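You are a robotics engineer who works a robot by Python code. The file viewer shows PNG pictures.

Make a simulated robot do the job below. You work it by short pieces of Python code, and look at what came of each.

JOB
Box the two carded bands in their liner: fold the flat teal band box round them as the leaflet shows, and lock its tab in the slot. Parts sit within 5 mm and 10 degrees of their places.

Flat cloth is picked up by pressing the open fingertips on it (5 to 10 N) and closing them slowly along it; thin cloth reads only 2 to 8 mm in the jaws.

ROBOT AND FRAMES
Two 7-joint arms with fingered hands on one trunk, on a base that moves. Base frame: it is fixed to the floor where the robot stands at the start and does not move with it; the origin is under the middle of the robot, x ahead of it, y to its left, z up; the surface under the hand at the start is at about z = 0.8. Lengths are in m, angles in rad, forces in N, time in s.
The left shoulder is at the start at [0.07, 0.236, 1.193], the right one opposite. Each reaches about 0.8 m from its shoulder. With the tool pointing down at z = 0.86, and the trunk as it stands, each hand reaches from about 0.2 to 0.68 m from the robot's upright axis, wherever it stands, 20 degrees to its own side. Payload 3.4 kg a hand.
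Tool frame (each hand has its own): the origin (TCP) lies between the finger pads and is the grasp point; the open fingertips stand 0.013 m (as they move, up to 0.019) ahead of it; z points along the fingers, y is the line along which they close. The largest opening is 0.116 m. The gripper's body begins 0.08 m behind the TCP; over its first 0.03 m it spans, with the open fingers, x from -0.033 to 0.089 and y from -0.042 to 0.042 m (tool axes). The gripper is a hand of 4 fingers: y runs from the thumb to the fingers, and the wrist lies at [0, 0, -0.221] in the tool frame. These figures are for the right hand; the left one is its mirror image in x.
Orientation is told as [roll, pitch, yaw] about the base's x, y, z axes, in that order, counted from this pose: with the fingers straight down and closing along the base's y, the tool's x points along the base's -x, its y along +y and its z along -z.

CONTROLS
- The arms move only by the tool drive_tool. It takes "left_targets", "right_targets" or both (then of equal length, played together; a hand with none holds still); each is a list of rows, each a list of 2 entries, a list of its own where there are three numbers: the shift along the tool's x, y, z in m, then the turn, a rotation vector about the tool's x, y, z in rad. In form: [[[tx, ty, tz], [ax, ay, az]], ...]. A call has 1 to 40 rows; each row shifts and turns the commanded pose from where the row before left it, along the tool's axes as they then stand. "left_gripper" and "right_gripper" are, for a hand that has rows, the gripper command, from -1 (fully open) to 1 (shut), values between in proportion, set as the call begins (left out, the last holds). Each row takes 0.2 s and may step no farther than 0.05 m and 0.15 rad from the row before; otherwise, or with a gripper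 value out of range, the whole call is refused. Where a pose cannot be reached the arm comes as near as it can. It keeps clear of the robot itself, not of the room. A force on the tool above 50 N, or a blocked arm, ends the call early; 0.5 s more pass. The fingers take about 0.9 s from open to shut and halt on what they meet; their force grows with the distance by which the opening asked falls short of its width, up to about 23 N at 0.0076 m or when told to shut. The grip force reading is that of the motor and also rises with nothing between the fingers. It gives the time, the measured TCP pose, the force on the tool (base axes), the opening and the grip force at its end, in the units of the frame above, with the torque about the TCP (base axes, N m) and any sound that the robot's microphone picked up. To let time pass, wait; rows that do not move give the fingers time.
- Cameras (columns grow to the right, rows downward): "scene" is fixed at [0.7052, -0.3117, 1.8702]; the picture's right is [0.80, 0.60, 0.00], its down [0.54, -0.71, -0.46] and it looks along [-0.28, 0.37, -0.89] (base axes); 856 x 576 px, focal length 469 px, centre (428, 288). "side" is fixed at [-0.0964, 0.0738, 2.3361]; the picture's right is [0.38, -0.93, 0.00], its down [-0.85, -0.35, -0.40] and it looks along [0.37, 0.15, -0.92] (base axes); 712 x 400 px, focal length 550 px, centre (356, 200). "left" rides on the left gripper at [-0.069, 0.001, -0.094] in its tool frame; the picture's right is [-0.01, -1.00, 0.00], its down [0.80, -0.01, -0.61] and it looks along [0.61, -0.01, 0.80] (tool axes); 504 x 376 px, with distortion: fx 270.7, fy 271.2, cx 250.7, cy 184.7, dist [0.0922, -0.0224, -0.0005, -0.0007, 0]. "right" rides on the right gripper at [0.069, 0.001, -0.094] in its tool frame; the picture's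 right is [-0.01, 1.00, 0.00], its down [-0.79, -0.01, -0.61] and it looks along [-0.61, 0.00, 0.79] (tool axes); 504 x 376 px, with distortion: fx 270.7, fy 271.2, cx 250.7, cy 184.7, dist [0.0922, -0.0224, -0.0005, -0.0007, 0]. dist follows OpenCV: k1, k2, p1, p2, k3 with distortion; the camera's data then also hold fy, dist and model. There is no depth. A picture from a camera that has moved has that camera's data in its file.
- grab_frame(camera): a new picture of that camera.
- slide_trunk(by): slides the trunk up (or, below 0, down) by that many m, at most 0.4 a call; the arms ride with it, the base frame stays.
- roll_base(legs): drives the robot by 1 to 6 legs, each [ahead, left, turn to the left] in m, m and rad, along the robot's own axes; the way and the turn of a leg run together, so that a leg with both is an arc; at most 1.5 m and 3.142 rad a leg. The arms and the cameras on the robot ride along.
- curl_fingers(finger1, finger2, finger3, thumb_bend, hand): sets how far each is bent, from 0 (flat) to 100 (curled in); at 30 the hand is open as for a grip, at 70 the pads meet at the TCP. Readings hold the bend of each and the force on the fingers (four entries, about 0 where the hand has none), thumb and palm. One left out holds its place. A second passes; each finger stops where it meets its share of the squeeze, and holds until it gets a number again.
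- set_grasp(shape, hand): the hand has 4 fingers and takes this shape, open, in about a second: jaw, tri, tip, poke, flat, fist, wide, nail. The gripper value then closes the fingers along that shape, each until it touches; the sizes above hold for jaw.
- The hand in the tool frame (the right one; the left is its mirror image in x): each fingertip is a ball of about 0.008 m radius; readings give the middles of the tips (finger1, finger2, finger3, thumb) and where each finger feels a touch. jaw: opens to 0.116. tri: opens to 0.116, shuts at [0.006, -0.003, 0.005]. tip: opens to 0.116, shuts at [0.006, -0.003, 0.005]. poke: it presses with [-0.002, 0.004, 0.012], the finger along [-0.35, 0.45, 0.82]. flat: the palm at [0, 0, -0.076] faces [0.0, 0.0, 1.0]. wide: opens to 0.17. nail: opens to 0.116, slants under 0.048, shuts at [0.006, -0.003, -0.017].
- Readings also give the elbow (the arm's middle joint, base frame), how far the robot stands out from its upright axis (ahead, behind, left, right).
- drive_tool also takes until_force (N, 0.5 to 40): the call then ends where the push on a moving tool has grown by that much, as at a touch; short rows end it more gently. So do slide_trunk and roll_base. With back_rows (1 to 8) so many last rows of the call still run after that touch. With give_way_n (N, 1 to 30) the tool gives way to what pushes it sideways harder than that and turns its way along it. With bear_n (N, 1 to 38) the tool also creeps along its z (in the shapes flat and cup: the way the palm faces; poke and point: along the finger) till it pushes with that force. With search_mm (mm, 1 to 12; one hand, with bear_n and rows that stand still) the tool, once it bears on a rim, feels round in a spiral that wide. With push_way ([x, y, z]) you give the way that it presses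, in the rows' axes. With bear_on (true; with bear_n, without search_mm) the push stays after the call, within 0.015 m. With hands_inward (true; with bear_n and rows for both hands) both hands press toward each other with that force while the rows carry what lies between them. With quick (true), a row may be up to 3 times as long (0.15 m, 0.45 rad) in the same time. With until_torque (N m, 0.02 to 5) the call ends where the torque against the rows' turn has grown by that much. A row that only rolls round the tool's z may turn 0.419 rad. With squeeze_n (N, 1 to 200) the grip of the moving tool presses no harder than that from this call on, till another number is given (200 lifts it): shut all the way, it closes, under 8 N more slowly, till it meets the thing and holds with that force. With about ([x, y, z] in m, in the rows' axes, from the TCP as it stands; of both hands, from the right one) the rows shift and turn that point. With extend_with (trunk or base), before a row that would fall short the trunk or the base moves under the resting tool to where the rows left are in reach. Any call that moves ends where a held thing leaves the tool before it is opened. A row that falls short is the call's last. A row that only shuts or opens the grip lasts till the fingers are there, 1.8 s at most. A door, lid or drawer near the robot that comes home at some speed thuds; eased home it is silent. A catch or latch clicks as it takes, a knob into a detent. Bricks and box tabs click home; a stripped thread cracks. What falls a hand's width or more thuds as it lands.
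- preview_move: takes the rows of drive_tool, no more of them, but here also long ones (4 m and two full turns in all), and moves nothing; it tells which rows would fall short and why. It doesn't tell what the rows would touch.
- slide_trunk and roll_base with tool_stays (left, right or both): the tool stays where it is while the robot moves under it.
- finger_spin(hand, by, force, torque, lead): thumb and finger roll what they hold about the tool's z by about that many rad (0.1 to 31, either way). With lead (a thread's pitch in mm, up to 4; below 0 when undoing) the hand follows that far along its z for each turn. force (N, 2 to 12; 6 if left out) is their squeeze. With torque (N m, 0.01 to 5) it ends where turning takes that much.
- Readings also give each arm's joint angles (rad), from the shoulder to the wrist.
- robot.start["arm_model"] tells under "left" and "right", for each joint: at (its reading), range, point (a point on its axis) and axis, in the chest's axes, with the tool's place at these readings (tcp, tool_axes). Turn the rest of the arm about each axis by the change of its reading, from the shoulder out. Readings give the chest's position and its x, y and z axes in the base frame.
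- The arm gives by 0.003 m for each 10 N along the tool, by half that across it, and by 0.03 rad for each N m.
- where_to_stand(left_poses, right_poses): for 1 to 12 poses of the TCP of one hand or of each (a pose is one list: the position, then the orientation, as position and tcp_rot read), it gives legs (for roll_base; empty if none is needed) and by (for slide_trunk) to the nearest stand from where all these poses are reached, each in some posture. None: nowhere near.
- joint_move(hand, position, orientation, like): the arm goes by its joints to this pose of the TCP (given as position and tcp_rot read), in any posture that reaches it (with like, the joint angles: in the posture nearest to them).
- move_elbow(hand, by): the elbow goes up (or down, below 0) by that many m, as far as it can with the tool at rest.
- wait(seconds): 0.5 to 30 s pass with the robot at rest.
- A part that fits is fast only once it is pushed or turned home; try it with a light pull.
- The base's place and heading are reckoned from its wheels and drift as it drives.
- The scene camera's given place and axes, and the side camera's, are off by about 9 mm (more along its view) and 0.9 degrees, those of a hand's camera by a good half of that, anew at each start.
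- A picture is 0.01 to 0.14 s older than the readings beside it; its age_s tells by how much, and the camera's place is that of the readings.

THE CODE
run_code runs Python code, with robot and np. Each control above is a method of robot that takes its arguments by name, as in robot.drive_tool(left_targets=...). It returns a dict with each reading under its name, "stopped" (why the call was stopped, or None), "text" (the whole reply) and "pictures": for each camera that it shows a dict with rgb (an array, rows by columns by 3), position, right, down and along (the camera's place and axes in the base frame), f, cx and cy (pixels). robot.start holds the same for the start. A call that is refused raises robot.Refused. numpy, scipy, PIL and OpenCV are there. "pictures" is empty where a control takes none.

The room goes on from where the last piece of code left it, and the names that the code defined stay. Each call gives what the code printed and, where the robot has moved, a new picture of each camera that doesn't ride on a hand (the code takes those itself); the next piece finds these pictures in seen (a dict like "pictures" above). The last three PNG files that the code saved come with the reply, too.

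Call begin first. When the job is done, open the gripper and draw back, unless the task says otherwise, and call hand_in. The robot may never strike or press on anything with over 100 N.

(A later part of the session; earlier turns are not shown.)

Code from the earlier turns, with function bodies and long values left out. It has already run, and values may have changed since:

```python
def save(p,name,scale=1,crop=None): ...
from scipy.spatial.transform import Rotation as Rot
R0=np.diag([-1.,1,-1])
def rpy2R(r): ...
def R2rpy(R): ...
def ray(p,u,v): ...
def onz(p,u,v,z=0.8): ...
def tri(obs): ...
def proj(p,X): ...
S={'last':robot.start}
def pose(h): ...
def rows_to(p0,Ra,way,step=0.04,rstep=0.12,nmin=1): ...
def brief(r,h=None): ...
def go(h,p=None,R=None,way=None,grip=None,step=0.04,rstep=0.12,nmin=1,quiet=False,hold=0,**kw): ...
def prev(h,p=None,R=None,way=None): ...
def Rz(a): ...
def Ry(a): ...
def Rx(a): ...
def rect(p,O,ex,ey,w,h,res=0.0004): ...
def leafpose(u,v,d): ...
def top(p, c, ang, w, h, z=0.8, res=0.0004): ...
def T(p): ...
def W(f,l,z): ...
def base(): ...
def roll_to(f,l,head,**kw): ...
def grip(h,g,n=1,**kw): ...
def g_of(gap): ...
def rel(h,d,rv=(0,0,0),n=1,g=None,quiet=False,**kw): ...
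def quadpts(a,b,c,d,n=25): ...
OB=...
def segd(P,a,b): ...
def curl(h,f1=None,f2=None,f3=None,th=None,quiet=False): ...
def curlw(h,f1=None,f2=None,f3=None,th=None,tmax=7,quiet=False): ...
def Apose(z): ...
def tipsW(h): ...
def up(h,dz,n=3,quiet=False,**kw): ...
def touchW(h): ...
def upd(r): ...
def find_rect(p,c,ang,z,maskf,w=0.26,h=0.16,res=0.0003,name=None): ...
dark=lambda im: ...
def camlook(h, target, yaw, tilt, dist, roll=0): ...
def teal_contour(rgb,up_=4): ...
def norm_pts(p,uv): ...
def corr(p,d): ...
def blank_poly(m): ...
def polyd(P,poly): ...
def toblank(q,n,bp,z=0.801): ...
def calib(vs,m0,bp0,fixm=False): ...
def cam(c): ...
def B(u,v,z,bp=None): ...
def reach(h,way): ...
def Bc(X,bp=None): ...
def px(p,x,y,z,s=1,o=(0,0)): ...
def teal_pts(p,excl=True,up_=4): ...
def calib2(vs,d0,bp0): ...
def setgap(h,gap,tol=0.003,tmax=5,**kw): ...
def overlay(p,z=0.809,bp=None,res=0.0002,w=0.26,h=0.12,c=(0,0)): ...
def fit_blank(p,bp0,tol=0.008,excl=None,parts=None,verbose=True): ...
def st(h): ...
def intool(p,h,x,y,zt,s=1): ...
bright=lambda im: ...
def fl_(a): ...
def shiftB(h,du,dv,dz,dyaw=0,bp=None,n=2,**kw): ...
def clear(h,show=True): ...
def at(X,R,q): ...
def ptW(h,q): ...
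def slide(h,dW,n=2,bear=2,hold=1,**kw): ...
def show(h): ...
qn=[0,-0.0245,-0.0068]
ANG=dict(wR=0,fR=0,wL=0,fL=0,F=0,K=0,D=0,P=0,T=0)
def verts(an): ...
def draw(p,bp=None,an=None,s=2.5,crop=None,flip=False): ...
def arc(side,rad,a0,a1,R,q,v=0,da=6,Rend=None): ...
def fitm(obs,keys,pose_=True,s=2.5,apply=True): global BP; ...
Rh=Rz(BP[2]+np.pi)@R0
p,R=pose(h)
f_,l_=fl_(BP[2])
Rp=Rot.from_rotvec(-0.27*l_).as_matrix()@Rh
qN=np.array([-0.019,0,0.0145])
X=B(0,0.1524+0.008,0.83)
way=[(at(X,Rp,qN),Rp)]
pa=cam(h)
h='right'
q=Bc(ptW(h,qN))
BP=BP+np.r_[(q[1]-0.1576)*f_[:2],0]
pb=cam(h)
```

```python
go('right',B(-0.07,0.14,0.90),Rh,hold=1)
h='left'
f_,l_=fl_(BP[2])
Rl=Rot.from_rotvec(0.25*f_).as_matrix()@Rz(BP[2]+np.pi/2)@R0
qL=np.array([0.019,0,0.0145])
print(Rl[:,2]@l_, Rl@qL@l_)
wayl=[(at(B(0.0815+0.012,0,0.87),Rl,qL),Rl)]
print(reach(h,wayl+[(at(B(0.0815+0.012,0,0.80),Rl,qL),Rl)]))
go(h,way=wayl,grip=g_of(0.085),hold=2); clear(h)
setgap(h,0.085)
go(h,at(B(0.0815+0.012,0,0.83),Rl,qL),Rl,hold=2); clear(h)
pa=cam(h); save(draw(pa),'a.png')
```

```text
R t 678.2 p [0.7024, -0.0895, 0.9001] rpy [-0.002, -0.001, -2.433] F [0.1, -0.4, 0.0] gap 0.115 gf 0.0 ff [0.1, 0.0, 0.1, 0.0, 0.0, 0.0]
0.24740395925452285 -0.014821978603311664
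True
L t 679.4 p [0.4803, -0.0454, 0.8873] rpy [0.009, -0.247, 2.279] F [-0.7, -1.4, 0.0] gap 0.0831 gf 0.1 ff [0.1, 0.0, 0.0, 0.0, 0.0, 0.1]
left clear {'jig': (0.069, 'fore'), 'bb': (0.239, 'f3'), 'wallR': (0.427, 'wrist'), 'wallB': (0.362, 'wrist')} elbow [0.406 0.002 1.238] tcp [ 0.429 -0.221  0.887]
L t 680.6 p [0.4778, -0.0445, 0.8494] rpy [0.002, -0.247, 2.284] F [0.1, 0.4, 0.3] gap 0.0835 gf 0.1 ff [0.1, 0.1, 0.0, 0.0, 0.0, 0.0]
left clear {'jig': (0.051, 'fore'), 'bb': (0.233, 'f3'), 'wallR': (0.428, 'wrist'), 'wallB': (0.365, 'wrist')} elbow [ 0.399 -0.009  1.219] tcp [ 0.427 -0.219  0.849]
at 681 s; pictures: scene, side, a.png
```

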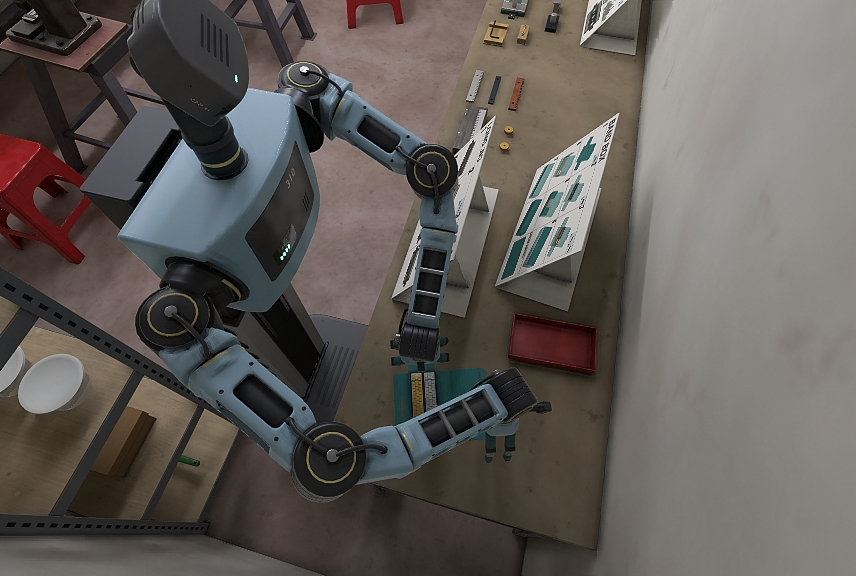

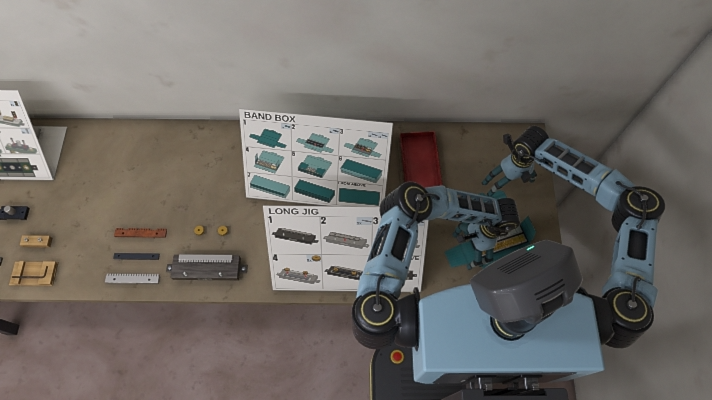

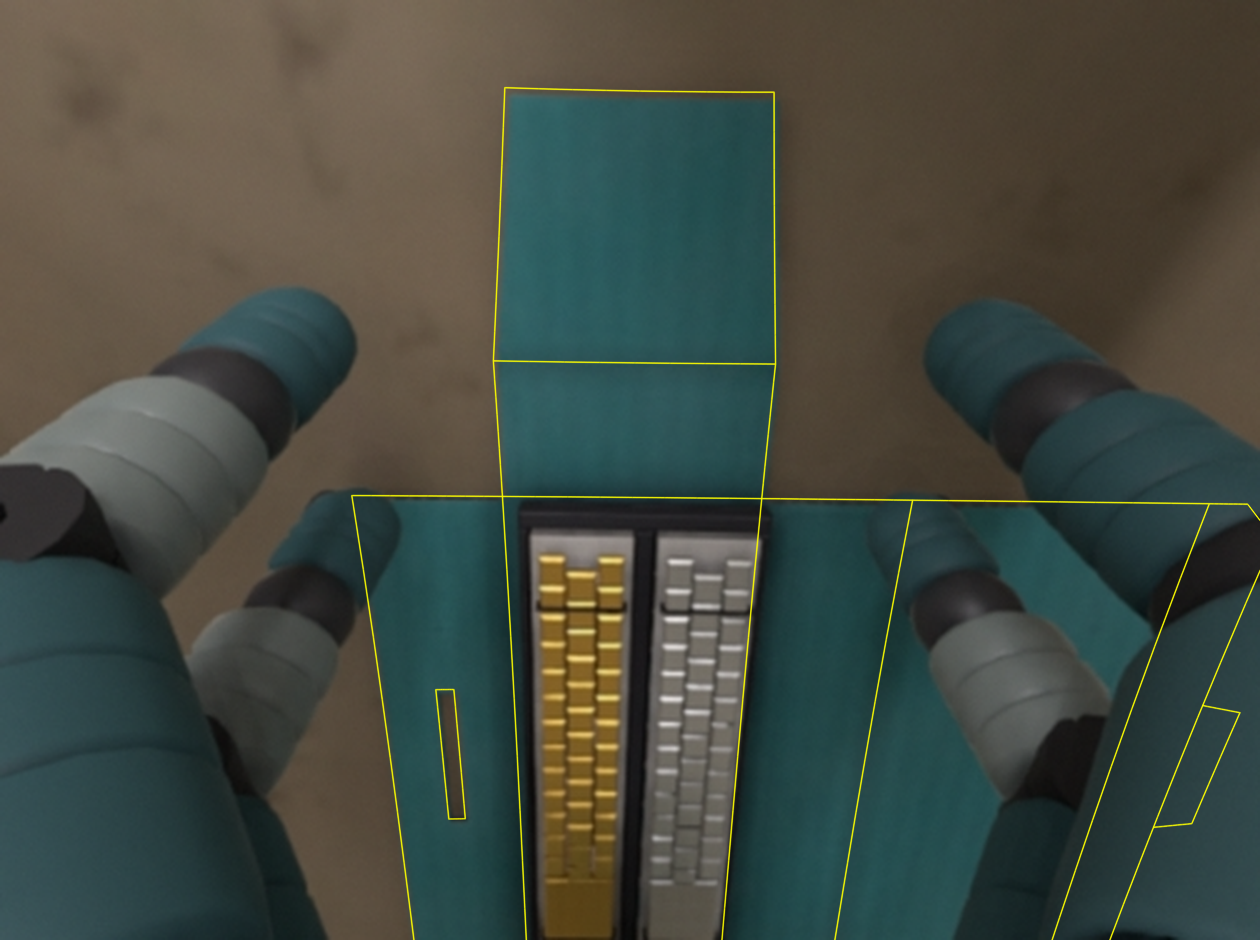

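```python
h='left'
go(h,at(B(0.0815+0.011,0.002,0.808),Rl,qL),Rl,hold=2); clear(h)
up(h,-0.013,n=4,until_force=2)
r=slide(h,[0,0,0],n=1,bear=3); show(h); clear(h)
r=slide(h,-0.048*l_,n=14,bear=3); show(h); q=Bc(ptW(h,qL)); print(q)
BP=BP+np.r_[(q[0]-0.0865)*l_[:2],0]
shiftB(h,0.003,0,0,n=1)
up(h,0.035,n=3); clear(h)
grip(h,g_of(0.085),n=2)
pa=cam(h); save(draw(pa),'a.png'); print(T(B(0,0,0.8)))
pb=cam('right'); save(draw(pb),'b.png')
```

```text
L t 681.4 p [0.4826, -0.0451, 0.8271] rpy [-0.004, -0.254, 2.273] F [-0.1, 0.8, -0.1] gap 0.0835 gf 0.1 ff [0.1, 0.0, 0.0, 0.0, 0.0, 0.1]
left clear {'jig': (0.042, 'fore'), 'bb': (0.231, 'f3'), 'wallR': (0.424, 'wrist'), 'wallB': (0.362, 'wrist')} elbow [ 0.391 -0.019  1.198] tcp [ 0.431 -0.221  0.827]
L t 682.9 p [0.4851, -0.0459, 0.8187] rpy [-0.004, -0.254, 2.273] F [-0.5, 0.0, 0.2] gap 0.0835 gf 0.1 ff [0.0, 0.1, 0.0, 0.0, 0.1, 0.0]
  STOPPED: stopped in row 4 (left hand): the force on the tool changed by as much as was asked; the commanded pose now lies on the row's line, as far along as the tool got
F(u,v,z) [ 0.3 -0.1  2.8] ff [0.0, 3.0, 0.0, 0.0, 0.1, 0.0] touch [None, [0.088, -0.0524, 0.7997], None, None] 
left clear {'jig': (0.038, 'fore'), 'bb': (0.229, 'f3'), 'wallR': (0.425, 'wrist'), 'wallB': (0.361, 'wrist')} elbow [ 0.388 -0.019  1.192] tcp [ 0.432 -0.221  0.818]
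F(u,v,z) [2.  0.4 1.7] ff [0.0, 2.9, 0.2, 0.0, 0.0, 0.0] touch [None, [0.0452, -0.0526, 0.8006], [0.0432, 0.0568, 0.8013], None] 
[0.049  0.0023 0.7992]
L t 688.9 p [0.5099, -0.078, 0.8528] rpy [-0.008, -0.252, 2.276] F [-0.1, 0.5, 0.0] gap 0.0834 gf 0.1 ff [0.0, 0.0, 0.0, 0.1, 0.0, 0.1]
left clear {'jig': (0.062, 'fore'), 'bb': (0.267, 'f3'), 'wallR': (0.383, 'wrist'), 'wallB': (0.35, 'wrist')} elbow [ 0.378 -0.045  1.19 ] tcp [ 0.444 -0.262  0.853]
[ 0.476 -0.359  0.8  ]
at 689 s; pictures: scene, side, a.png, b.png
```

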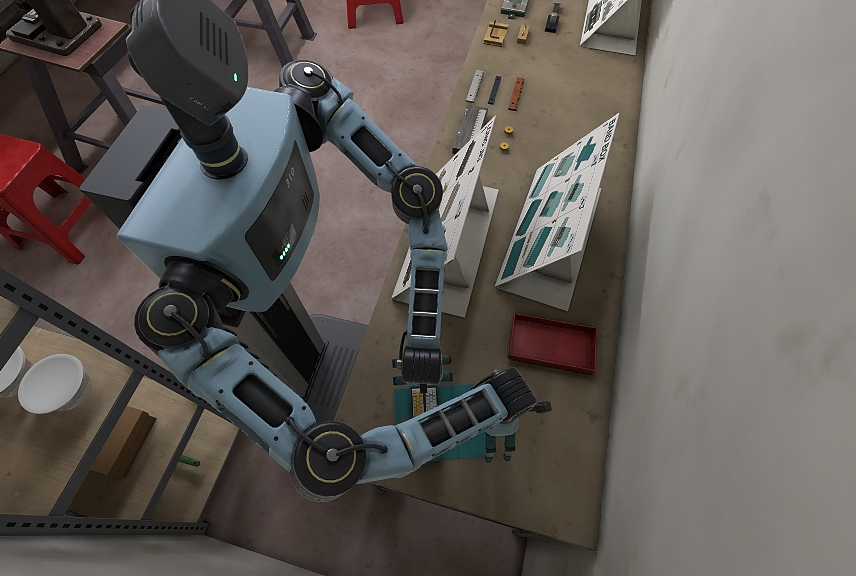

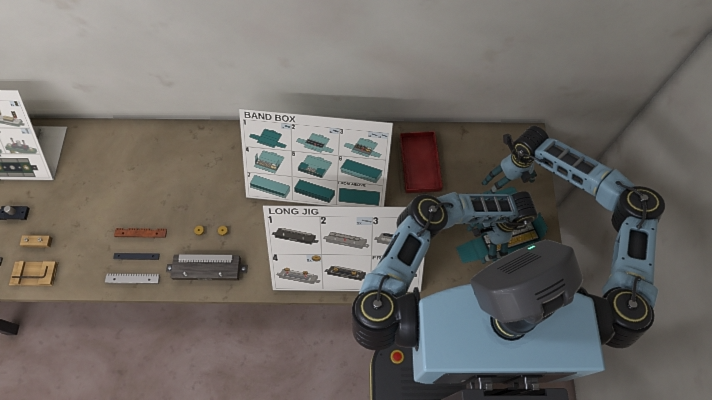

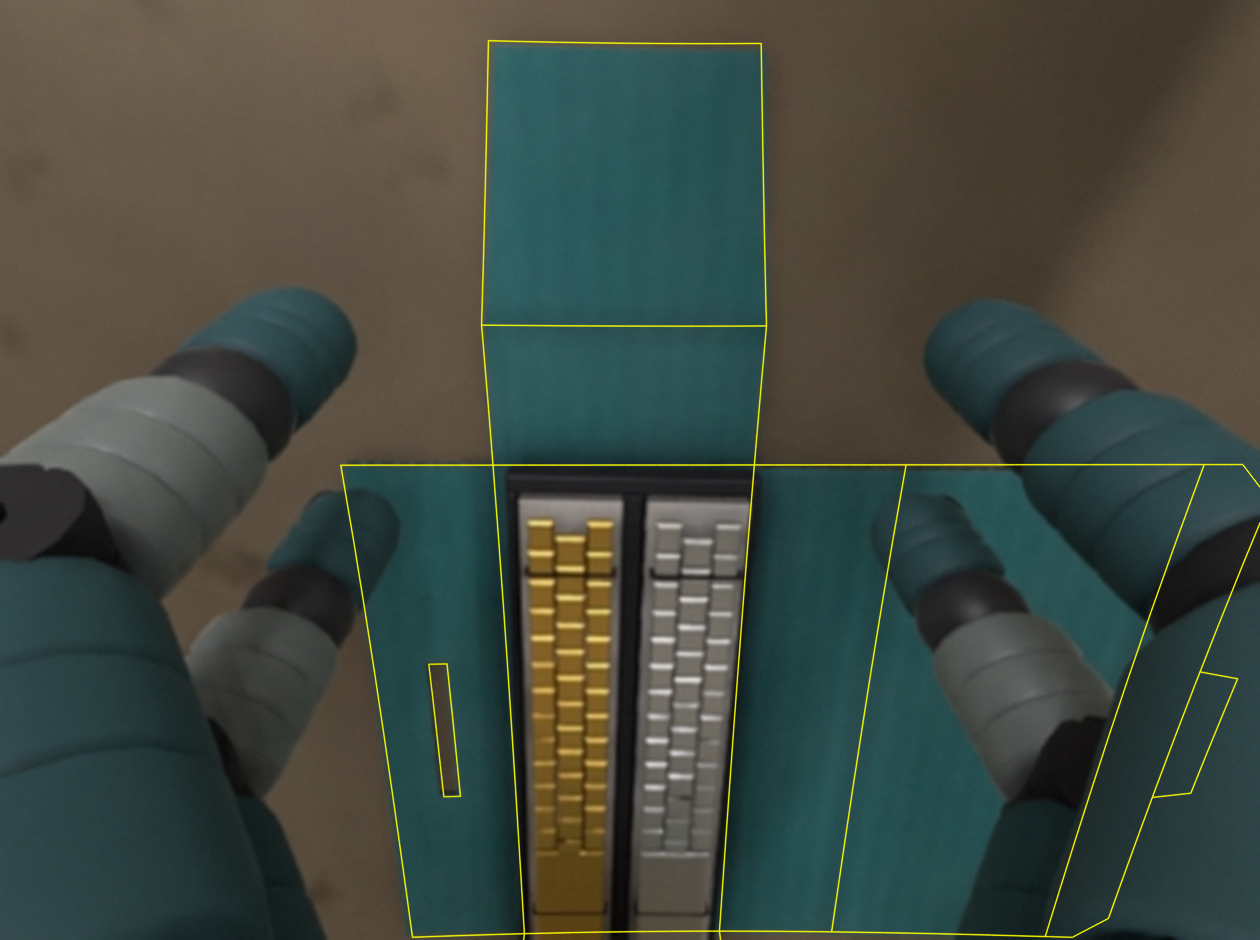

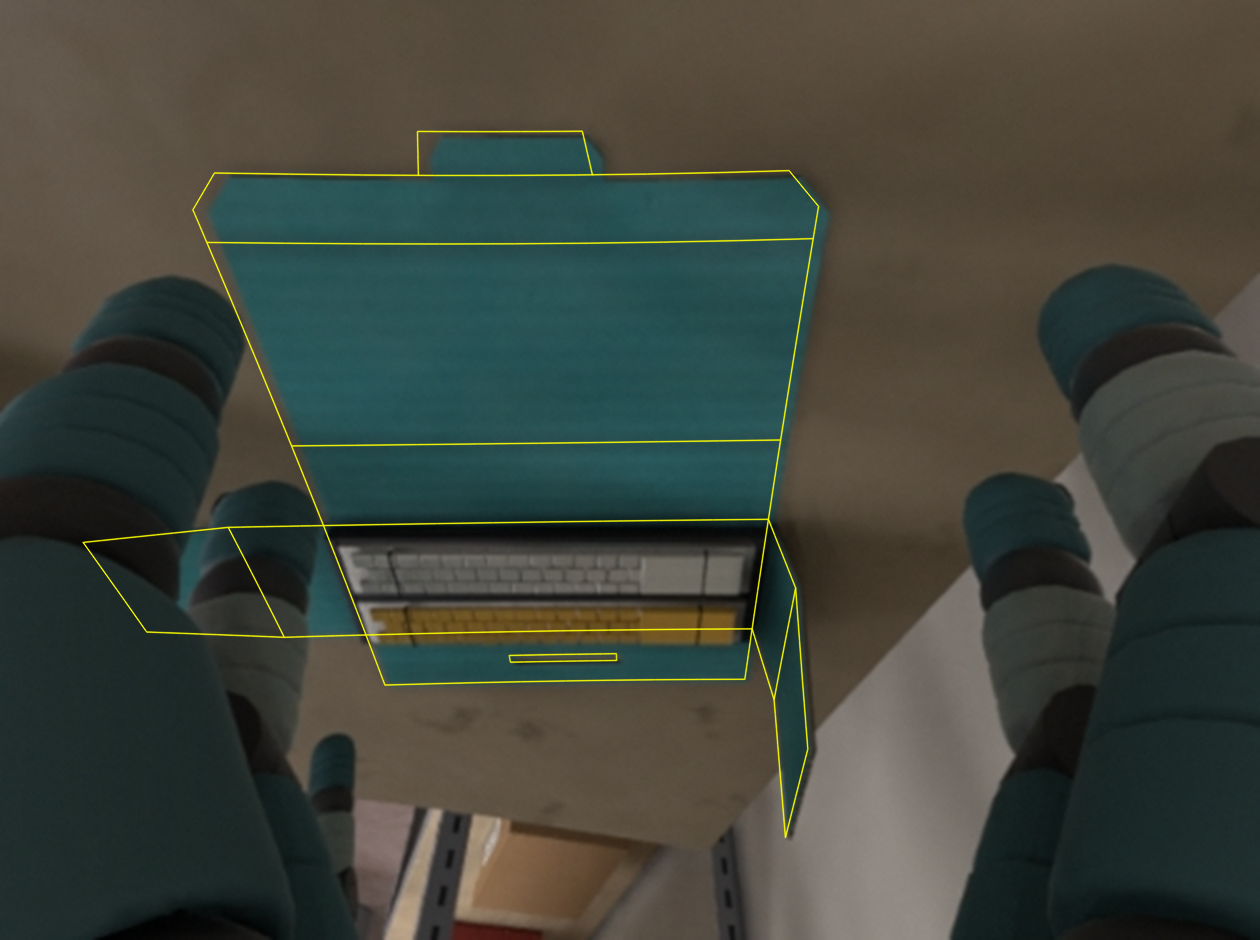

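```python
fitm([(pa,{'tLf':(488,45),'tLb':(762,48),'FL':(341,462),'FR':(411,937),'wLf':(481,326)}),(pb,{'chL':(209,213),'chR':(829,213),'PL':(231,178),'PR':(801,175),'FL':(383,684),'FR':(743,682),'tRf':(787,838),'tRb':(816,750)})],['wR','fR'])
up('left',0.04,n=2)
r=upd(robot.slide_trunk(by=0.05)); print(r['chest position'])
f_,l_=fl_(BP[2])
RL=Rz(BP[2]+np.pi)@R0@Rx(-0.17); print(RL[:,2]@l_, RL@qn@l_)
h='left'
wayl=[(at(B(0.175,0,0.89),RL,qn),RL)]
print(reach(h,wayl+[(at(B(0.175,0,0.80),RL,qn),RL)]))
clear(h)
```

```text
pose [ 0.5744 -0.1579  0.6961] shift [-0.001  -0.0015] -0.0126 {'wR': 78.1, 'fR': 21.9} res {'FR': [-2.8, 0.2], 'chL': [-1.8, -0.6], 'PL': [-1.6, -1.1], 'PR': [-1.0, 2.0]}
L t 690.4 p [0.5106, -0.0757, 0.8922] rpy [-0.008, -0.252, 2.276] F [-1.1, -0.5, -0.8] gap 0.0837 gf 0.2 ff [0.0, 0.0, 0.0, 0.1, 0.0, 0.0]
[0.136, -0.1326, 1.3247]
-0.169182349066996 0.025297266762939814
True
left clear {'jig': (0.115, 'cam'), 'bb': (0.275, 'f3'), 'wallR': (0.384, 'wrist'), 'wallB': (0.349, 'wrist')} elbow [ 0.391 -0.034  1.259] tcp [ 0.445 -0.261  0.94 ]
at 691 s; pictures: scene, side
```

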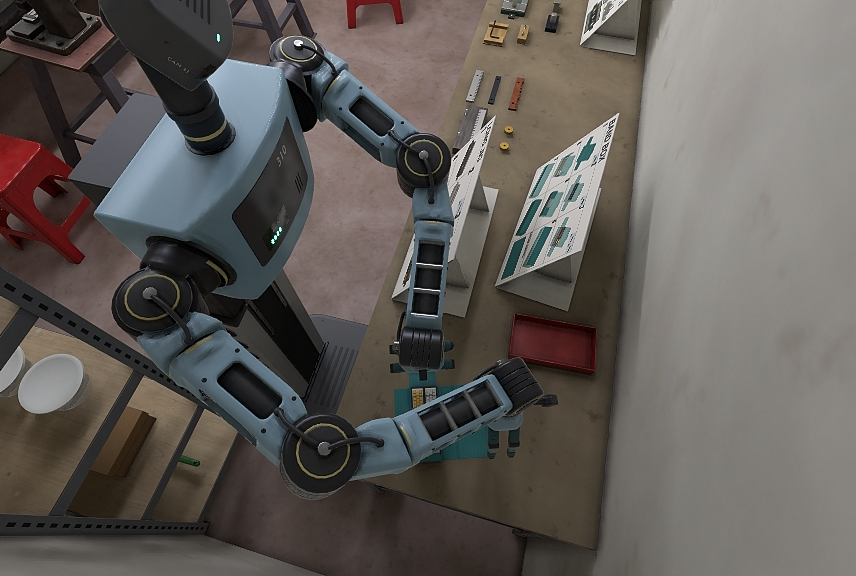

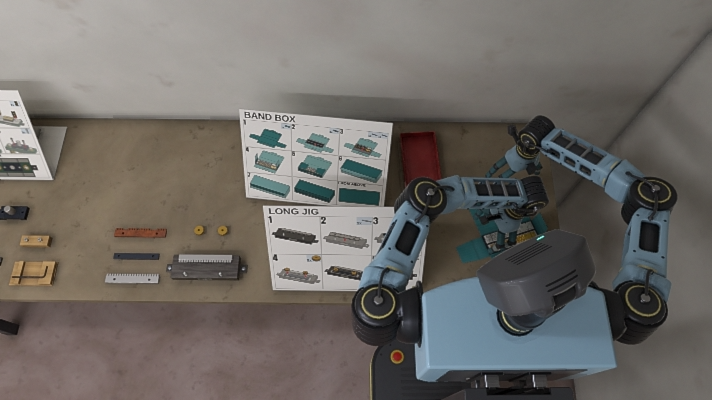

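```python
ANG.update(wR=84.3,fR=12.9)
h='left'
go(h,at(B(0.15,0,0.91),RL,qn),RL); clear(h)
r=upd(robot.set_grasp(shape='nail',hand=h)); setgap(h,0.04)
go(h,at(B(0.175,0,0.86),RL,qn),RL,hold=2); clear(h)
h='right'
Rh=Rz(BP[2]+np.pi)@R0
go(h,B(-0.01,0.085,0.88),Rh,grip=g_of(0.08)); setgap(h,0.08)
go(h,B(-0.01,0.085,0.825),Rh,hold=2)
up(h,-0.015,n=3,until_force=3)
r=slide(h,[0,0,0],n=2,bear=10,bear_on=True); show(h); clear(h)
clear('left')
pa=cam('left'); save(draw(pa),'a.png')
print(S['last']['left_fingertips'])
```

```text
L t 694.9 p [0.4961, -0.0613, 0.909] rpy [0.169, -0.004, -2.449] F [0.8, 0.0, -0.1] gap 0.0835 gf 0.0 ff [0.0, 0.1, 0.1, 0.1, 0.0, 0.1]
left clear {'jig': (0.053, 'fore'), 'bb': (0.256, 'f2'), 'wallR': (0.453, 'f0'), 'wallB': (0.383, 'wrist')} elbow [0.287 0.064 1.091] tcp [ 0.438 -0.241  0.909]
L t 698.9 p [0.477, -0.0424, 0.8565] rpy [0.168, 0.0, -2.449] F [0.7, 1.1, -0.3] gap 0.0395 gf 0.1 ff [0.1, 0.0, 0.0, 0.0, 0.0, 0.1]
left clear {'jig': (0.037, 'fore'), 'bb': (0.249, 'f2'), 'wallR': (0.503, 'f0'), 'wallB': (0.394, 'wrist')} elbow [0.265 0.083 1.082] tcp [ 0.427 -0.217  0.856]
R t 700.6 p [0.6445, -0.1117, 0.8814] rpy [-0.002, -0.002, -2.442] F [-0.5, 0.1, 1.0] gap 0.0786 gf 0.1 ff [0.1, 0.1, 0.0, 0.1, 0.1, 0.0]
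R t 701.9 p [0.6466, -0.111, 0.8239] rpy [0.007, -0.004, -2.452] F [-0.1, -0.2, 0.6] gap 0.0786 gf 0.0 ff [0.0, 0.0, 0.0, 0.0, 0.0, 0.1]
R t 703.3 p [0.6478, -0.111, 0.8149] rpy [0.0, -0.006, -2.452] F [0.1, -0.9, -0.1] gap 0.0786 gf 0.0 ff [0.1, 0.0, 0.1, 0.1, 0.0, 0.0]
  STOPPED: stopped in row 3 (right hand): the force on the tool changed by as much as was asked; the commanded pose now lies on the row's line, as far along as the tool got
F(u,v,z) [-0.4  0.2 12.2] ff [1.6, 2.9, 5.4, 0.1, 1.2, 0.1] touch [[-0.0644, 0.1037, 0.8028], [-0.0644, 0.0669, 0.8025], [0.042, 0.0674, 0.8017], [0.0418, 0.1036, 0.8024]] 
right clear {'jig': (0.218, 'f3'), 'bb': (0.316, 'f3'), 'wallR': (0.181, 'elbow'), 'wallB': (0.215, 'cam')} elbow [ 0.364 -0.511  1.202] tcp [ 0.56  -0.344  0.814]
left clear {'jig': (0.037, 'fore'), 'bb': (0.249, 'f2'), 'wallR': (0.503, 'f0'), 'wallB': (0.394, 'wrist')} elbow [0.265 0.083 1.081] tcp [ 0.428 -0.217  0.858]
[[-0.0192, 0.0265, -0.016], [0.0187, 0.0257, -0.0158], [0.0192, -0.0262, -0.0158], [-0.0189, -0.0263, -0.0171]]
at 704 s; pictures: scene, side, a.png
```

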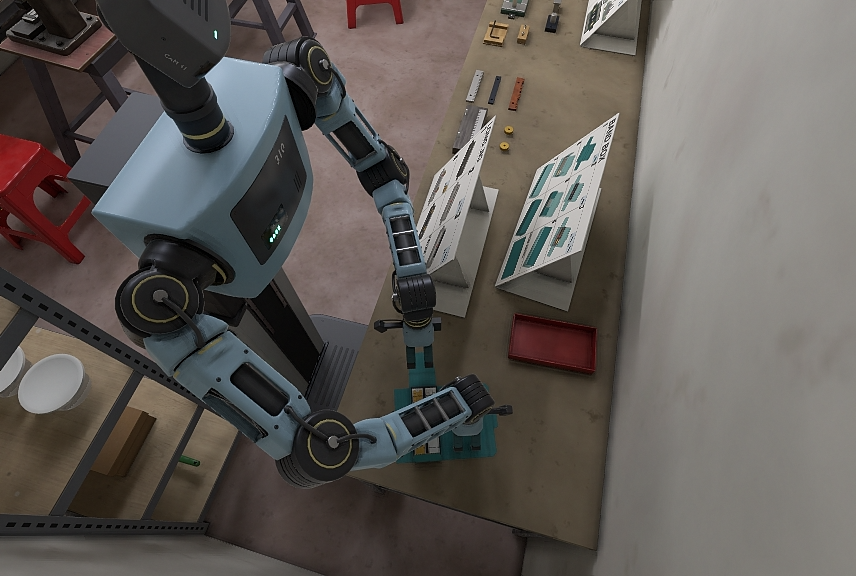

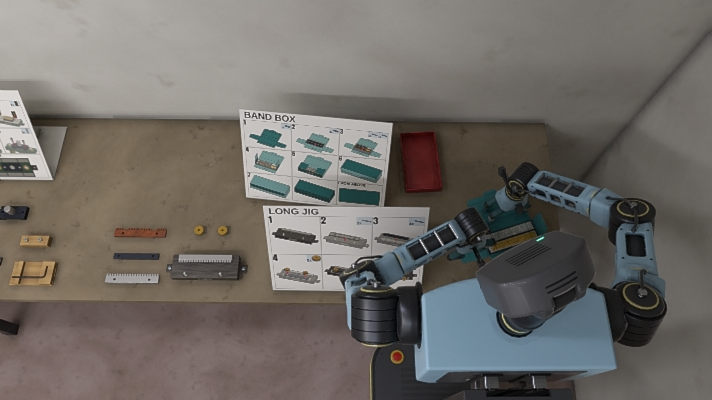

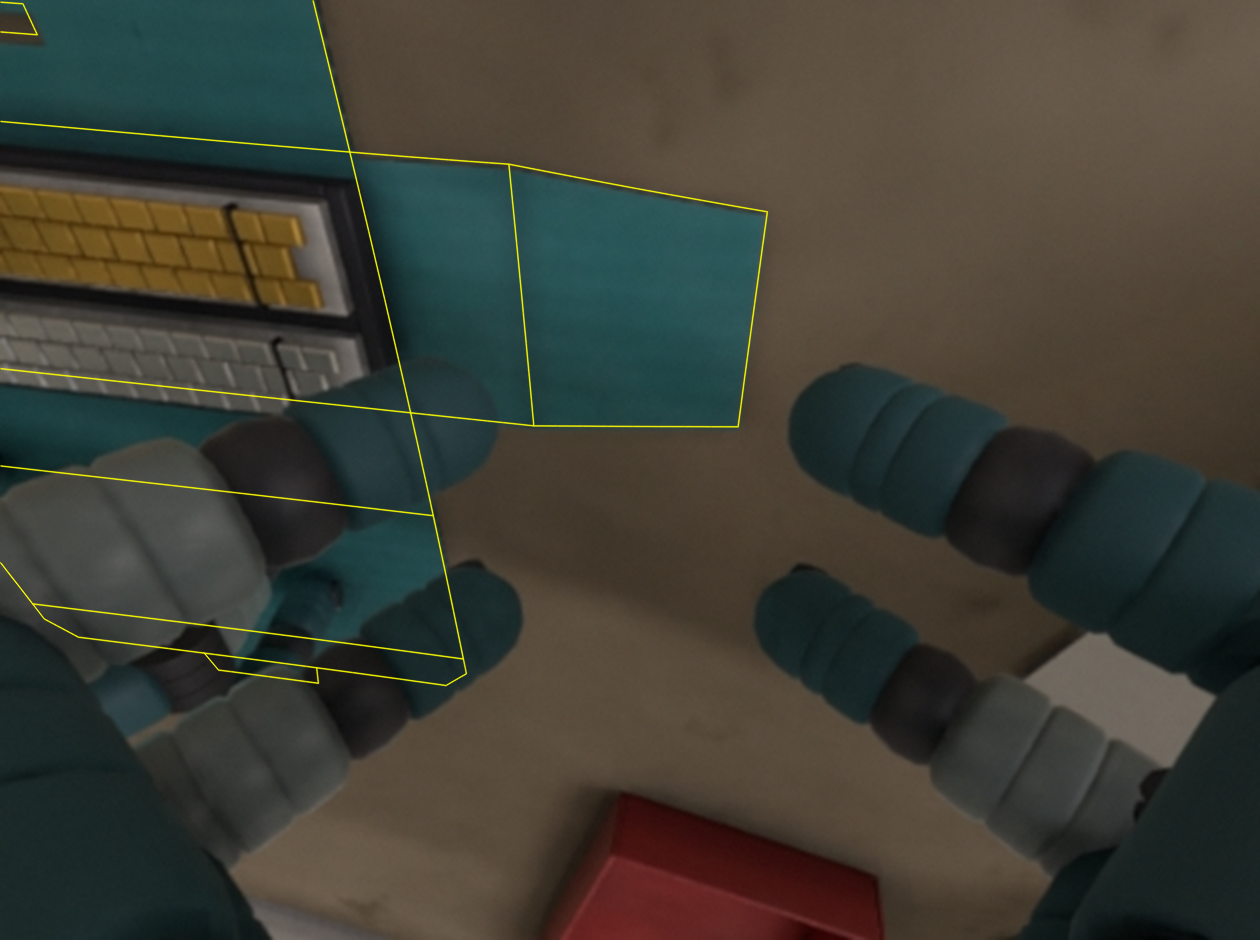

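```python
def armgeo(h):
    r=S['last']; p,R=pose(h); el=np.array(r[h+'_elbow']); wr=p-0.221*R[:,2]
    C=np.array(r['chest axes']); sh=np.array(r['chest position'])+C[0]*0.066+C[1]*(0.236 if h=='left' else -0.236)
    return sh,el,wr
sh,el,wr=armgeo('left'); Lu=np.linalg.norm(el-sh); Lf=np.linalg.norm(wr-el); print(T(sh),T(el),T(wr),Lu,Lf)
def swivel(sh,wr,angs=range(-30,181,15)):
    d=np.linalg.norm(wr-sh); e=(wr-sh)/d; a=(Lu**2-Lf**2+d*d)/(2*d); rr=np.sqrt(max(Lu**2-a*a,0))
    upv=np.array([0,0,1.])-e[2]*e; upv/=np.linalg.norm(upv); sd=np.cross(upv,e)
    for an in angs:
        E=sh+a*e+rr*(np.cos(np.radians(an))*upv+np.sin(np.radians(an))*sd)
        print(an,T(E),round(segd(OB['jig'],E,wr)-0.048,3),round(segd(OB['jig'],wr,wr)-0.062,3))
pT=at(B(0.172,0,0.80),RL,qn); swivel(sh,pT-0.221*RL[:,2])
print(T(OB['jig']).min(0),T(OB['jig']).max(0)) if OB['jig'].ndim==1 else print(np.array([T(x) for x in OB['jig']]).min(0),np.array([T(x) for x in OB['jig']]).max(0))
```

```text
[0.139 0.064 1.328] [0.265 0.083 1.081] [ 0.416 -0.181  1.075] 0.2779331172782403 0.30509720352303765
-30 [ 0.282 -0.172  1.288] 0.061 0.047
-15 [ 0.315 -0.15   1.301] 0.061 0.047
0 [ 0.346 -0.121  1.305] 0.059 0.047
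15 [ 0.371 -0.088  1.301] 0.053 0.047
30 [ 0.389 -0.052  1.288] 0.042 0.047
45 [ 0.399 -0.017  1.269] 0.03 0.047
60 [0.4   0.017 1.243] 0.02 0.047
75 [0.392 0.045 1.214] 0.012 0.047
90 [0.376 0.067 1.182] 0.009 0.047
105 [0.352 0.081 1.15 ] 0.008 0.047
120 [0.323 0.085 1.121] 0.011 0.047
135 [0.29  0.08  1.095] 0.016 0.047
150 [0.256 0.067 1.076] 0.023 0.047
165 [0.222 0.045 1.063] 0.031 0.047
180 [0.192 0.016 1.059] 0.04 0.047
[ 0.308 -0.078  0.8  ] [0.505 0.345 1.075]
at 704 s; pictures: none, as the robot has not moved
```

```python
h='left'
up(h,0.09,n=3); clear(h); print(S['last']['left_joint angles'])
r=upd(robot.move_elbow(hand=h,by=0.28)); print(r['text'][:300]); clear(h); print(r['left_joint angles'])
print([j['range'] for j in robot.start['arm_model']['left']['joints']] if 'joints' in robot.start['arm_model']['left'] else robot.start['arm_model']['left'])
```

```text
L t 706.2 p [0.4791, -0.0426, 0.947] rpy [0.168, 0.0, -2.448] F [0.3, 0.0, -0.8] gap 0.0395 gf 0.1 ff [0.0, 0.0, 0.0, 0.1, 0.0, 0.0]
left clear {'jig': (0.066, 'fore'), 'bb': (0.269, 'f2'), 'wallR': (0.502, 'f0'), 'wallB': (0.393, 'wrist')} elbow [0.279 0.082 1.088] tcp [ 0.429 -0.218  0.947]
[0.469, 0.145, -1.023, 1.813, -2.62, 1.742, 3.023]
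t: 707.0
left_position: [0.479, -0.0427, 0.947]
left_tcp_rot: [0.168, 0.0, -2.448]
left_contact_force: [0.7, -0.4, -0.6]
left_torque: [0.0, 0.01, 0.02]
left_finger_gap: 0.0395
left_finger_force: 0.1
left_shape: nail
left_bend: [60.0, 60.0, 60.0, 48.0]
left_finger forces: [0.1, 0.0, 0.0, 0.0, 0.0, 0.
left clear {'jig': (0.066, 'fore'), 'bb': (0.269, 'f2'), 'wallR': (0.502, 'f0'), 'wallB': (0.393, 'wrist')} elbow [0.279 0.082 1.088] tcp [ 0.429 -0.218  0.947]
[0.468, 0.145, -1.025, 1.815, -2.62, 1.742, 3.023]
{'at': [1.41616, 1.12836, -1.17565, 1.77168, -1.58668, 1.83225, -0.94178], 'range': [[-1.15192, 2.96706], [-0.40143, 2.56563], [-2.56563, 2.56563], [0.03491, 2.51327], [-2.86234, 2.86234], [-2.00713, 2.00713], [-3.00197, 3.00197]], 'point': [[0.0663, 0.168, 0.0005], [0.0663, 0.2349, 0.0005], [0.101, 0.309, -0.0047], [0.2073, 0.4707, -0.0096], [0.3001, 0.4387, 0.0155], [0.4611, 0.3215, 0.0696], [0.4614, 0.3215, 0.0146]], 'axis': [[0.0, -1.0, -0.001], [0.1508, -0.001, 0.9886], [-0.4233, -0.9038, 0.0637], [0.2047, -0.1638, -0.965], [-0.7803, 0.5679, -0.2619], [0.5876, 0.8091, 0.0037], [-0.0051, -0.0009, 1.0]], 'slides': [False, False, False, False, False, False, False], 'tcp': [0.4622, 0.3217, -0.1518], 'tool_axes': [[-1.0, -0.0008, -0.0051], [-0.0008, 1.0, 0.0009], [0.0051, 0.0009, -1.0]]}
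at 707 s; pictures: scene, side
```

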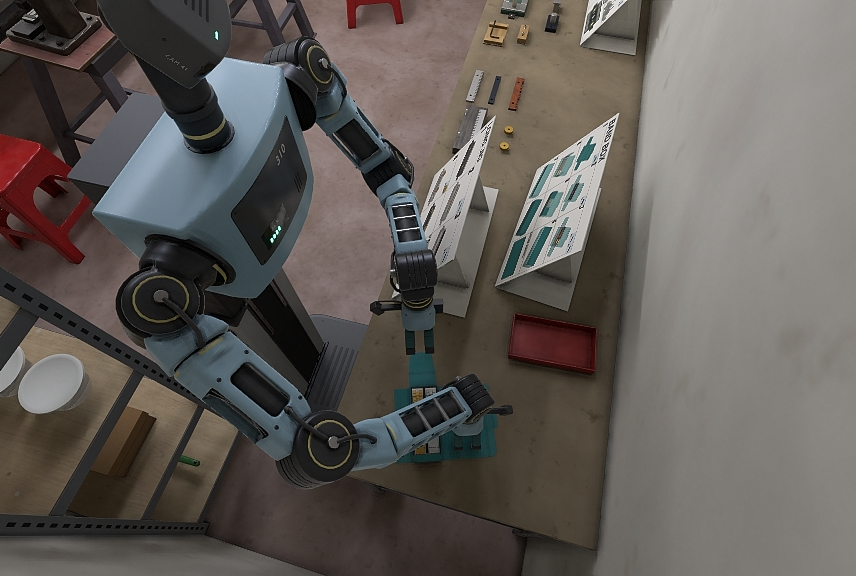

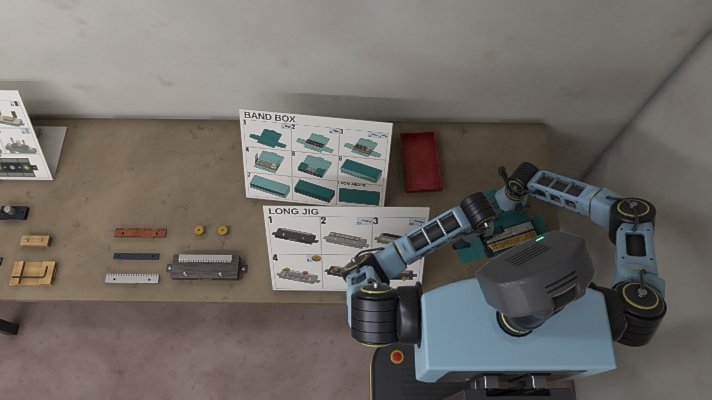

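```python
h='left'
RL=Rz(BP[2])@R0@Rx(0.17); qnL=np.array([0,0.0245,-0.0068]); qbL=np.array([0,0.0262,-0.0162]); print(RL[:,2]@l_, RL@qnL@l_)
go(h,B(0.15,-0.02,0.97),Rz(BP[2]+np.pi/2)@R0); clear(h); print(S['last']['left_joint angles'])
r=upd(robot.move_elbow(hand=h,by=0.2)); clear(h); print(r['left_joint angles'])
go(h,B(0.16,-0.02,0.96),RL); clear(h); print(S['last']['left_joint angles'])
```

```text
-0.16918234906699603 0.02529726676293981
L t 710.4 p [0.4623, -0.056, 0.9691] rpy [0.0, 0.003, 2.266] F [-0.8, 0.0, 0.3] gap 0.0395 gf 0.1 ff [0.0, 0.0, 0.0, 0.0, 0.1, 0.1]
left clear {'jig': (0.067, 'elbow'), 'bb': (0.282, 'elbow'), 'wallR': (0.475, 'wrist'), 'wallB': (0.402, 'wrist')} elbow [0.356 0.075 1.154] tcp [ 0.408 -0.224  0.969]
[0.859, 0.138, -1.358, 1.756, -2.26, 1.759, 1.785]
left clear {'jig': (0.075, 'cam'), 'bb': (0.292, 'f3'), 'wallR': (0.475, 'wrist'), 'wallB': (0.392, 'elbow')} elbow [0.412 0.037 1.35 ] tcp [ 0.408 -0.224  0.969]
[1.709, -0.017, -2.119, 1.751, -1.525, 1.004, 2.033]
L t 715.4 p [0.4575, -0.0477, 0.9605] rpy [-0.168, -0.001, 0.694] F [-0.2, 0.2, -0.2] gap 0.0395 gf 0.0 ff [0.0, 0.0, 0.1, 0.0, 0.0, 0.0]
left clear {'jig': (0.074, 'cam'), 'bb': (0.254, 'cam'), 'wallR': (0.506, 'f2'), 'wallB': (0.374, 'cam')} elbow [0.415 0.065 1.364] tcp [ 0.407 -0.215  0.96 ]
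[1.759, 0.084, -2.206, 1.918, -1.714, 0.787, 0.602]
at 715 s; pictures: scene, side
```

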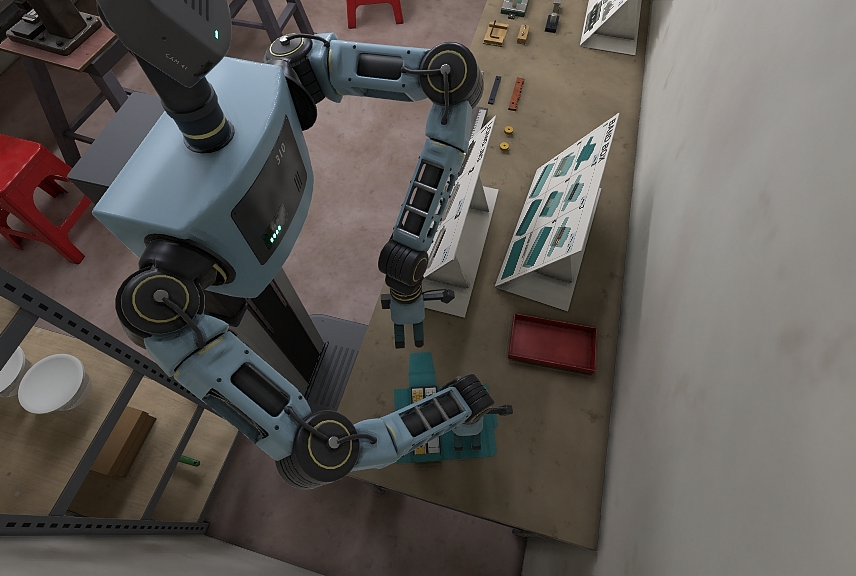

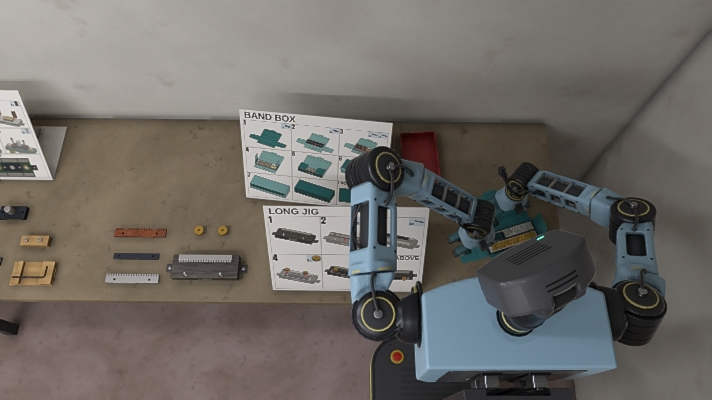

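```python
h='left'
for z in (0.91,0.87):
    go(h,at(B(0.172,0,z),RL,qnL),RL,quiet=True); c=clear(h)
r=upd(robot.move_elbow(hand=h,by=0.05)); c=clear(h); print(r['left_joint angles'])
if c>0.04:
    go(h,at(B(0.172,0,0.835),RL,qnL),RL,hold=2,quiet=True); c=clear(h); print(S['last']['left_joint angles'])
pa=cam('left'); save(draw(pa),'a.png')
```

```text
left clear {'jig': (0.065, 'wrist'), 'bb': (0.231, 'cam'), 'wallR': (0.5, 'f2'), 'wallB': (0.352, 'cam')} elbow [0.418 0.051 1.321] tcp [ 0.429 -0.22   0.909]
left clear {'jig': (0.045, 'fore'), 'bb': (0.225, 'cam'), 'wallR': (0.498, 'f2'), 'wallB': (0.354, 'cam')} elbow [0.411 0.046 1.284] tcp [ 0.428 -0.222  0.867]
left clear {'jig': (0.057, 'wrist'), 'bb': (0.225, 'cam'), 'wallR': (0.498, 'f2'), 'wallB': (0.354, 'cam')} elbow [ 0.408 -0.006  1.334] tcp [ 0.428 -0.222  0.866]
[1.665, -0.195, -2.51, 1.606, -1.642, 0.466, 0.604]
left clear {'jig': (0.038, 'fore'), 'bb': (0.218, 'cam'), 'wallR': (0.498, 'f2'), 'wallB': (0.351, 'cam')} elbow [0.408 0.001 1.292] tcp [ 0.429 -0.222  0.832]
[1.532, -0.162, -2.487, 1.504, -1.677, 0.515, 0.525]
at 719 s; pictures: scene, side, a.png
```

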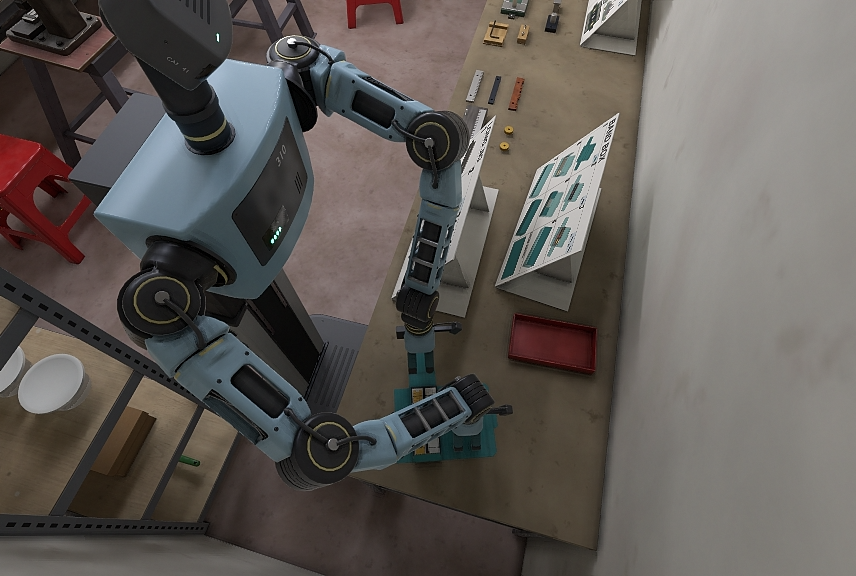

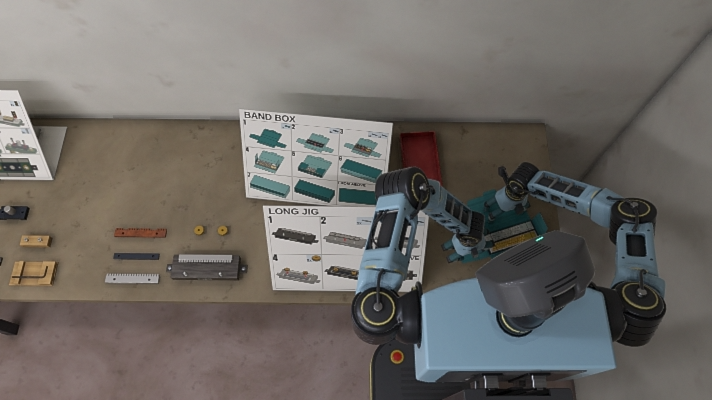

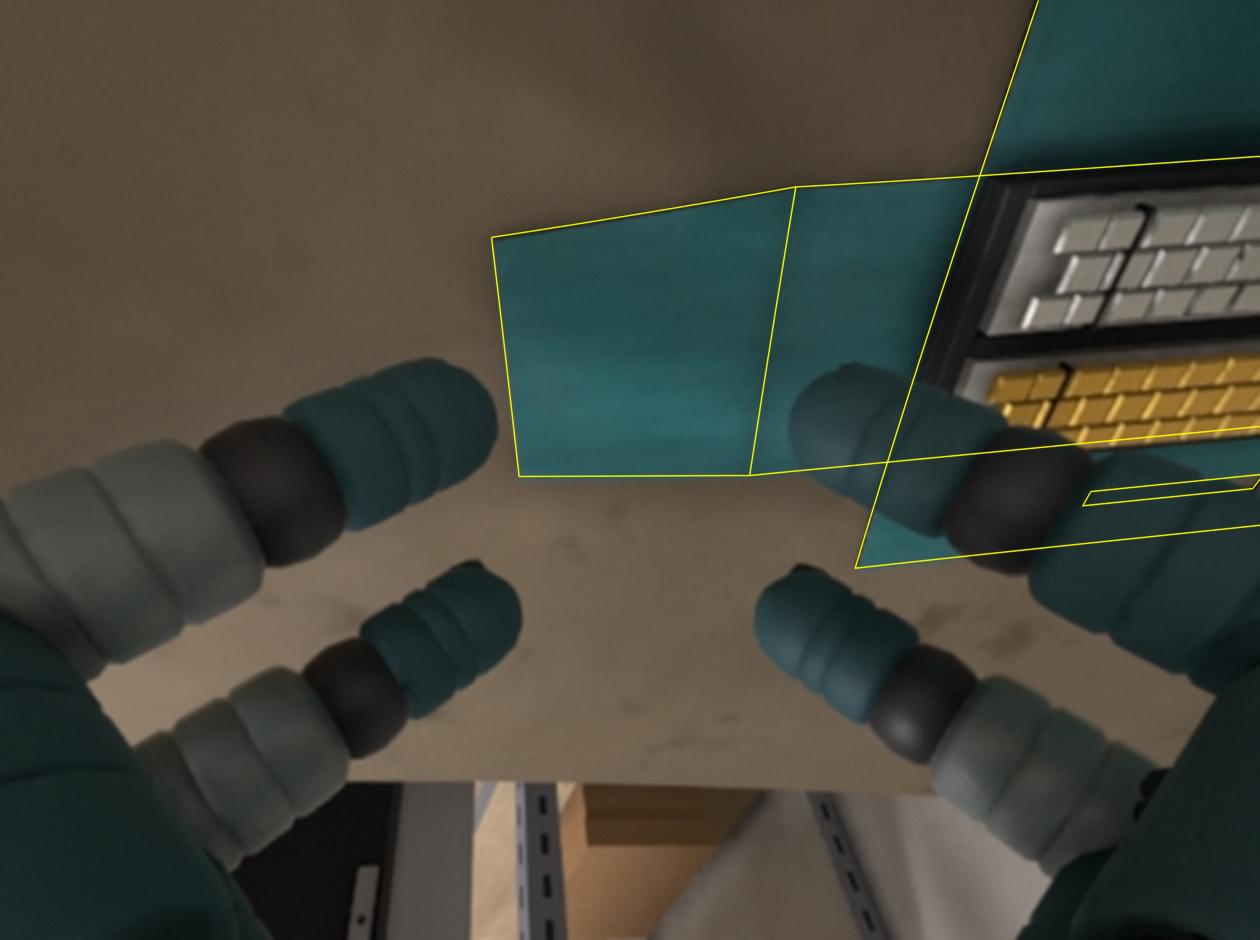

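```python
h='left'
r=upd(robot.move_elbow(hand=h,by=0.03)); c=clear(h)
go(h,at(B(0.173,0,0.81),RL,qnL),RL,hold=2,quiet=True); c=clear(h); print(Bc(ptW(h,qnL)))
up(h,-0.015,n=5,until_force=2)
r=slide(h,[0,0,0],n=1,bear=2); show(h); clear(h); print(Bc(ptW(h,qnL)))
for i in range(6):
    r=slide(h,-0.0017*l_,n=1,bear=2,hold=2); show(h); print(Bc(ptW(h,qnL)))
    if np.array(r['left_contact_force'])@l_>2.8: break
pa=cam('left'); save(draw(pa),'a.png')
```

```text
left clear {'jig': (0.039, 'fore'), 'bb': (0.217, 'cam'), 'wallR': (0.5, 'f2'), 'wallB': (0.351, 'cam')} elbow [ 0.409 -0.005  1.296] tcp [ 0.429 -0.22   0.832]
left clear {'jig': (0.028, 'fore'), 'bb': (0.213, 'cam'), 'wallR': (0.5, 'f2'), 'wallB': (0.352, 'cam')} elbow [ 0.405 -0.001  1.271] tcp [ 0.429 -0.22   0.81 ]
[ 0.1726 -0.      0.8121]
L t 722.1 p [0.481, -0.0442, 0.7979] rpy [-0.17, 0.004, 0.696] F [1.2, -0.3, 0.7] gap 0.0391 gf 0.0 ff [0.2, 0.1, 0.1, 0.0, 0.0, 0.0]
  STOPPED: stopped in row 5 (left hand): the force on the tool changed by as much as was asked; the commanded pose now lies on the row's line, as far along as the tool got
F(u,v,z) [0.3 1.2 1.4] ff [0.9, 0.6, 0.1, 0.0, 0.0, 0.0] touch [[0.1736, 0.0204, 0.8012], [0.1737, -0.0151, 0.7991], None, None] 
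left clear {'jig': (0.02, 'fore'), 'bb': (0.21, 'cam'), 'wallR': (0.501, 'f2'), 'wallB': (0.351, 'cam')} elbow [0.401 0.009 1.25 ] tcp [ 0.43  -0.219  0.798]
[0.1734 0.0012 0.8003]
F(u,v,z) [ 1. -1.  4.] ff [3.1, 0.7, 0.0, 0.0, 0.0, 0.0] touch [[0.1742, 0.0212, 0.8007], [0.1725, -0.0159, 0.8006], None, None] 
[0.173  0.0009 0.8014]
F(u,v,z) [ 1.1 -0.1  4.9] ff [3.5, 0.0, 0.1, 0.0, 0.0, 0.0] touch [[0.1702, 0.0204, 0.8003], None, None, None] 
[0.1699 0.0005 0.8001]
F(u,v,z) [ 1.4 -0.5  3.6] ff [2.8, 0.9, 0.0, 0.0, 0.1, 0.0] touch [[0.1703, 0.0188, 0.7993], [0.1695, -0.0181, 0.7993], None, None] 
[ 0.1683 -0.0007  0.8003]
F(u,v,z) [0.8 0.7 1.6] ff [1.6, 0.2, 0.0, 0.0, 0.0, 0.0] touch [[0.1676, 0.0206, 0.7988], None, None, None] 
[0.1671 0.0008 0.8003]
F(u,v,z) [ 2.3 -0.8  2.6] ff [4.5, 0.3, 0.0, 0.0, 0.0, 0.0] touch [[0.1685, 0.0217, 0.8006], None, None, None] 
[0.1665 0.0017 0.8021]
F(u,v,z) [ 5.9 -1.   1.6] ff [6.1, 1.4, 0.1, 0.1, 0.0, 0.1] touch [[0.168, 0.0219, 0.8014], [0.1673, -0.0153, 0.8011], None, None] 
[0.1661 0.0016 0.8023]
at 728 s; pictures: scene, side, a.png
```

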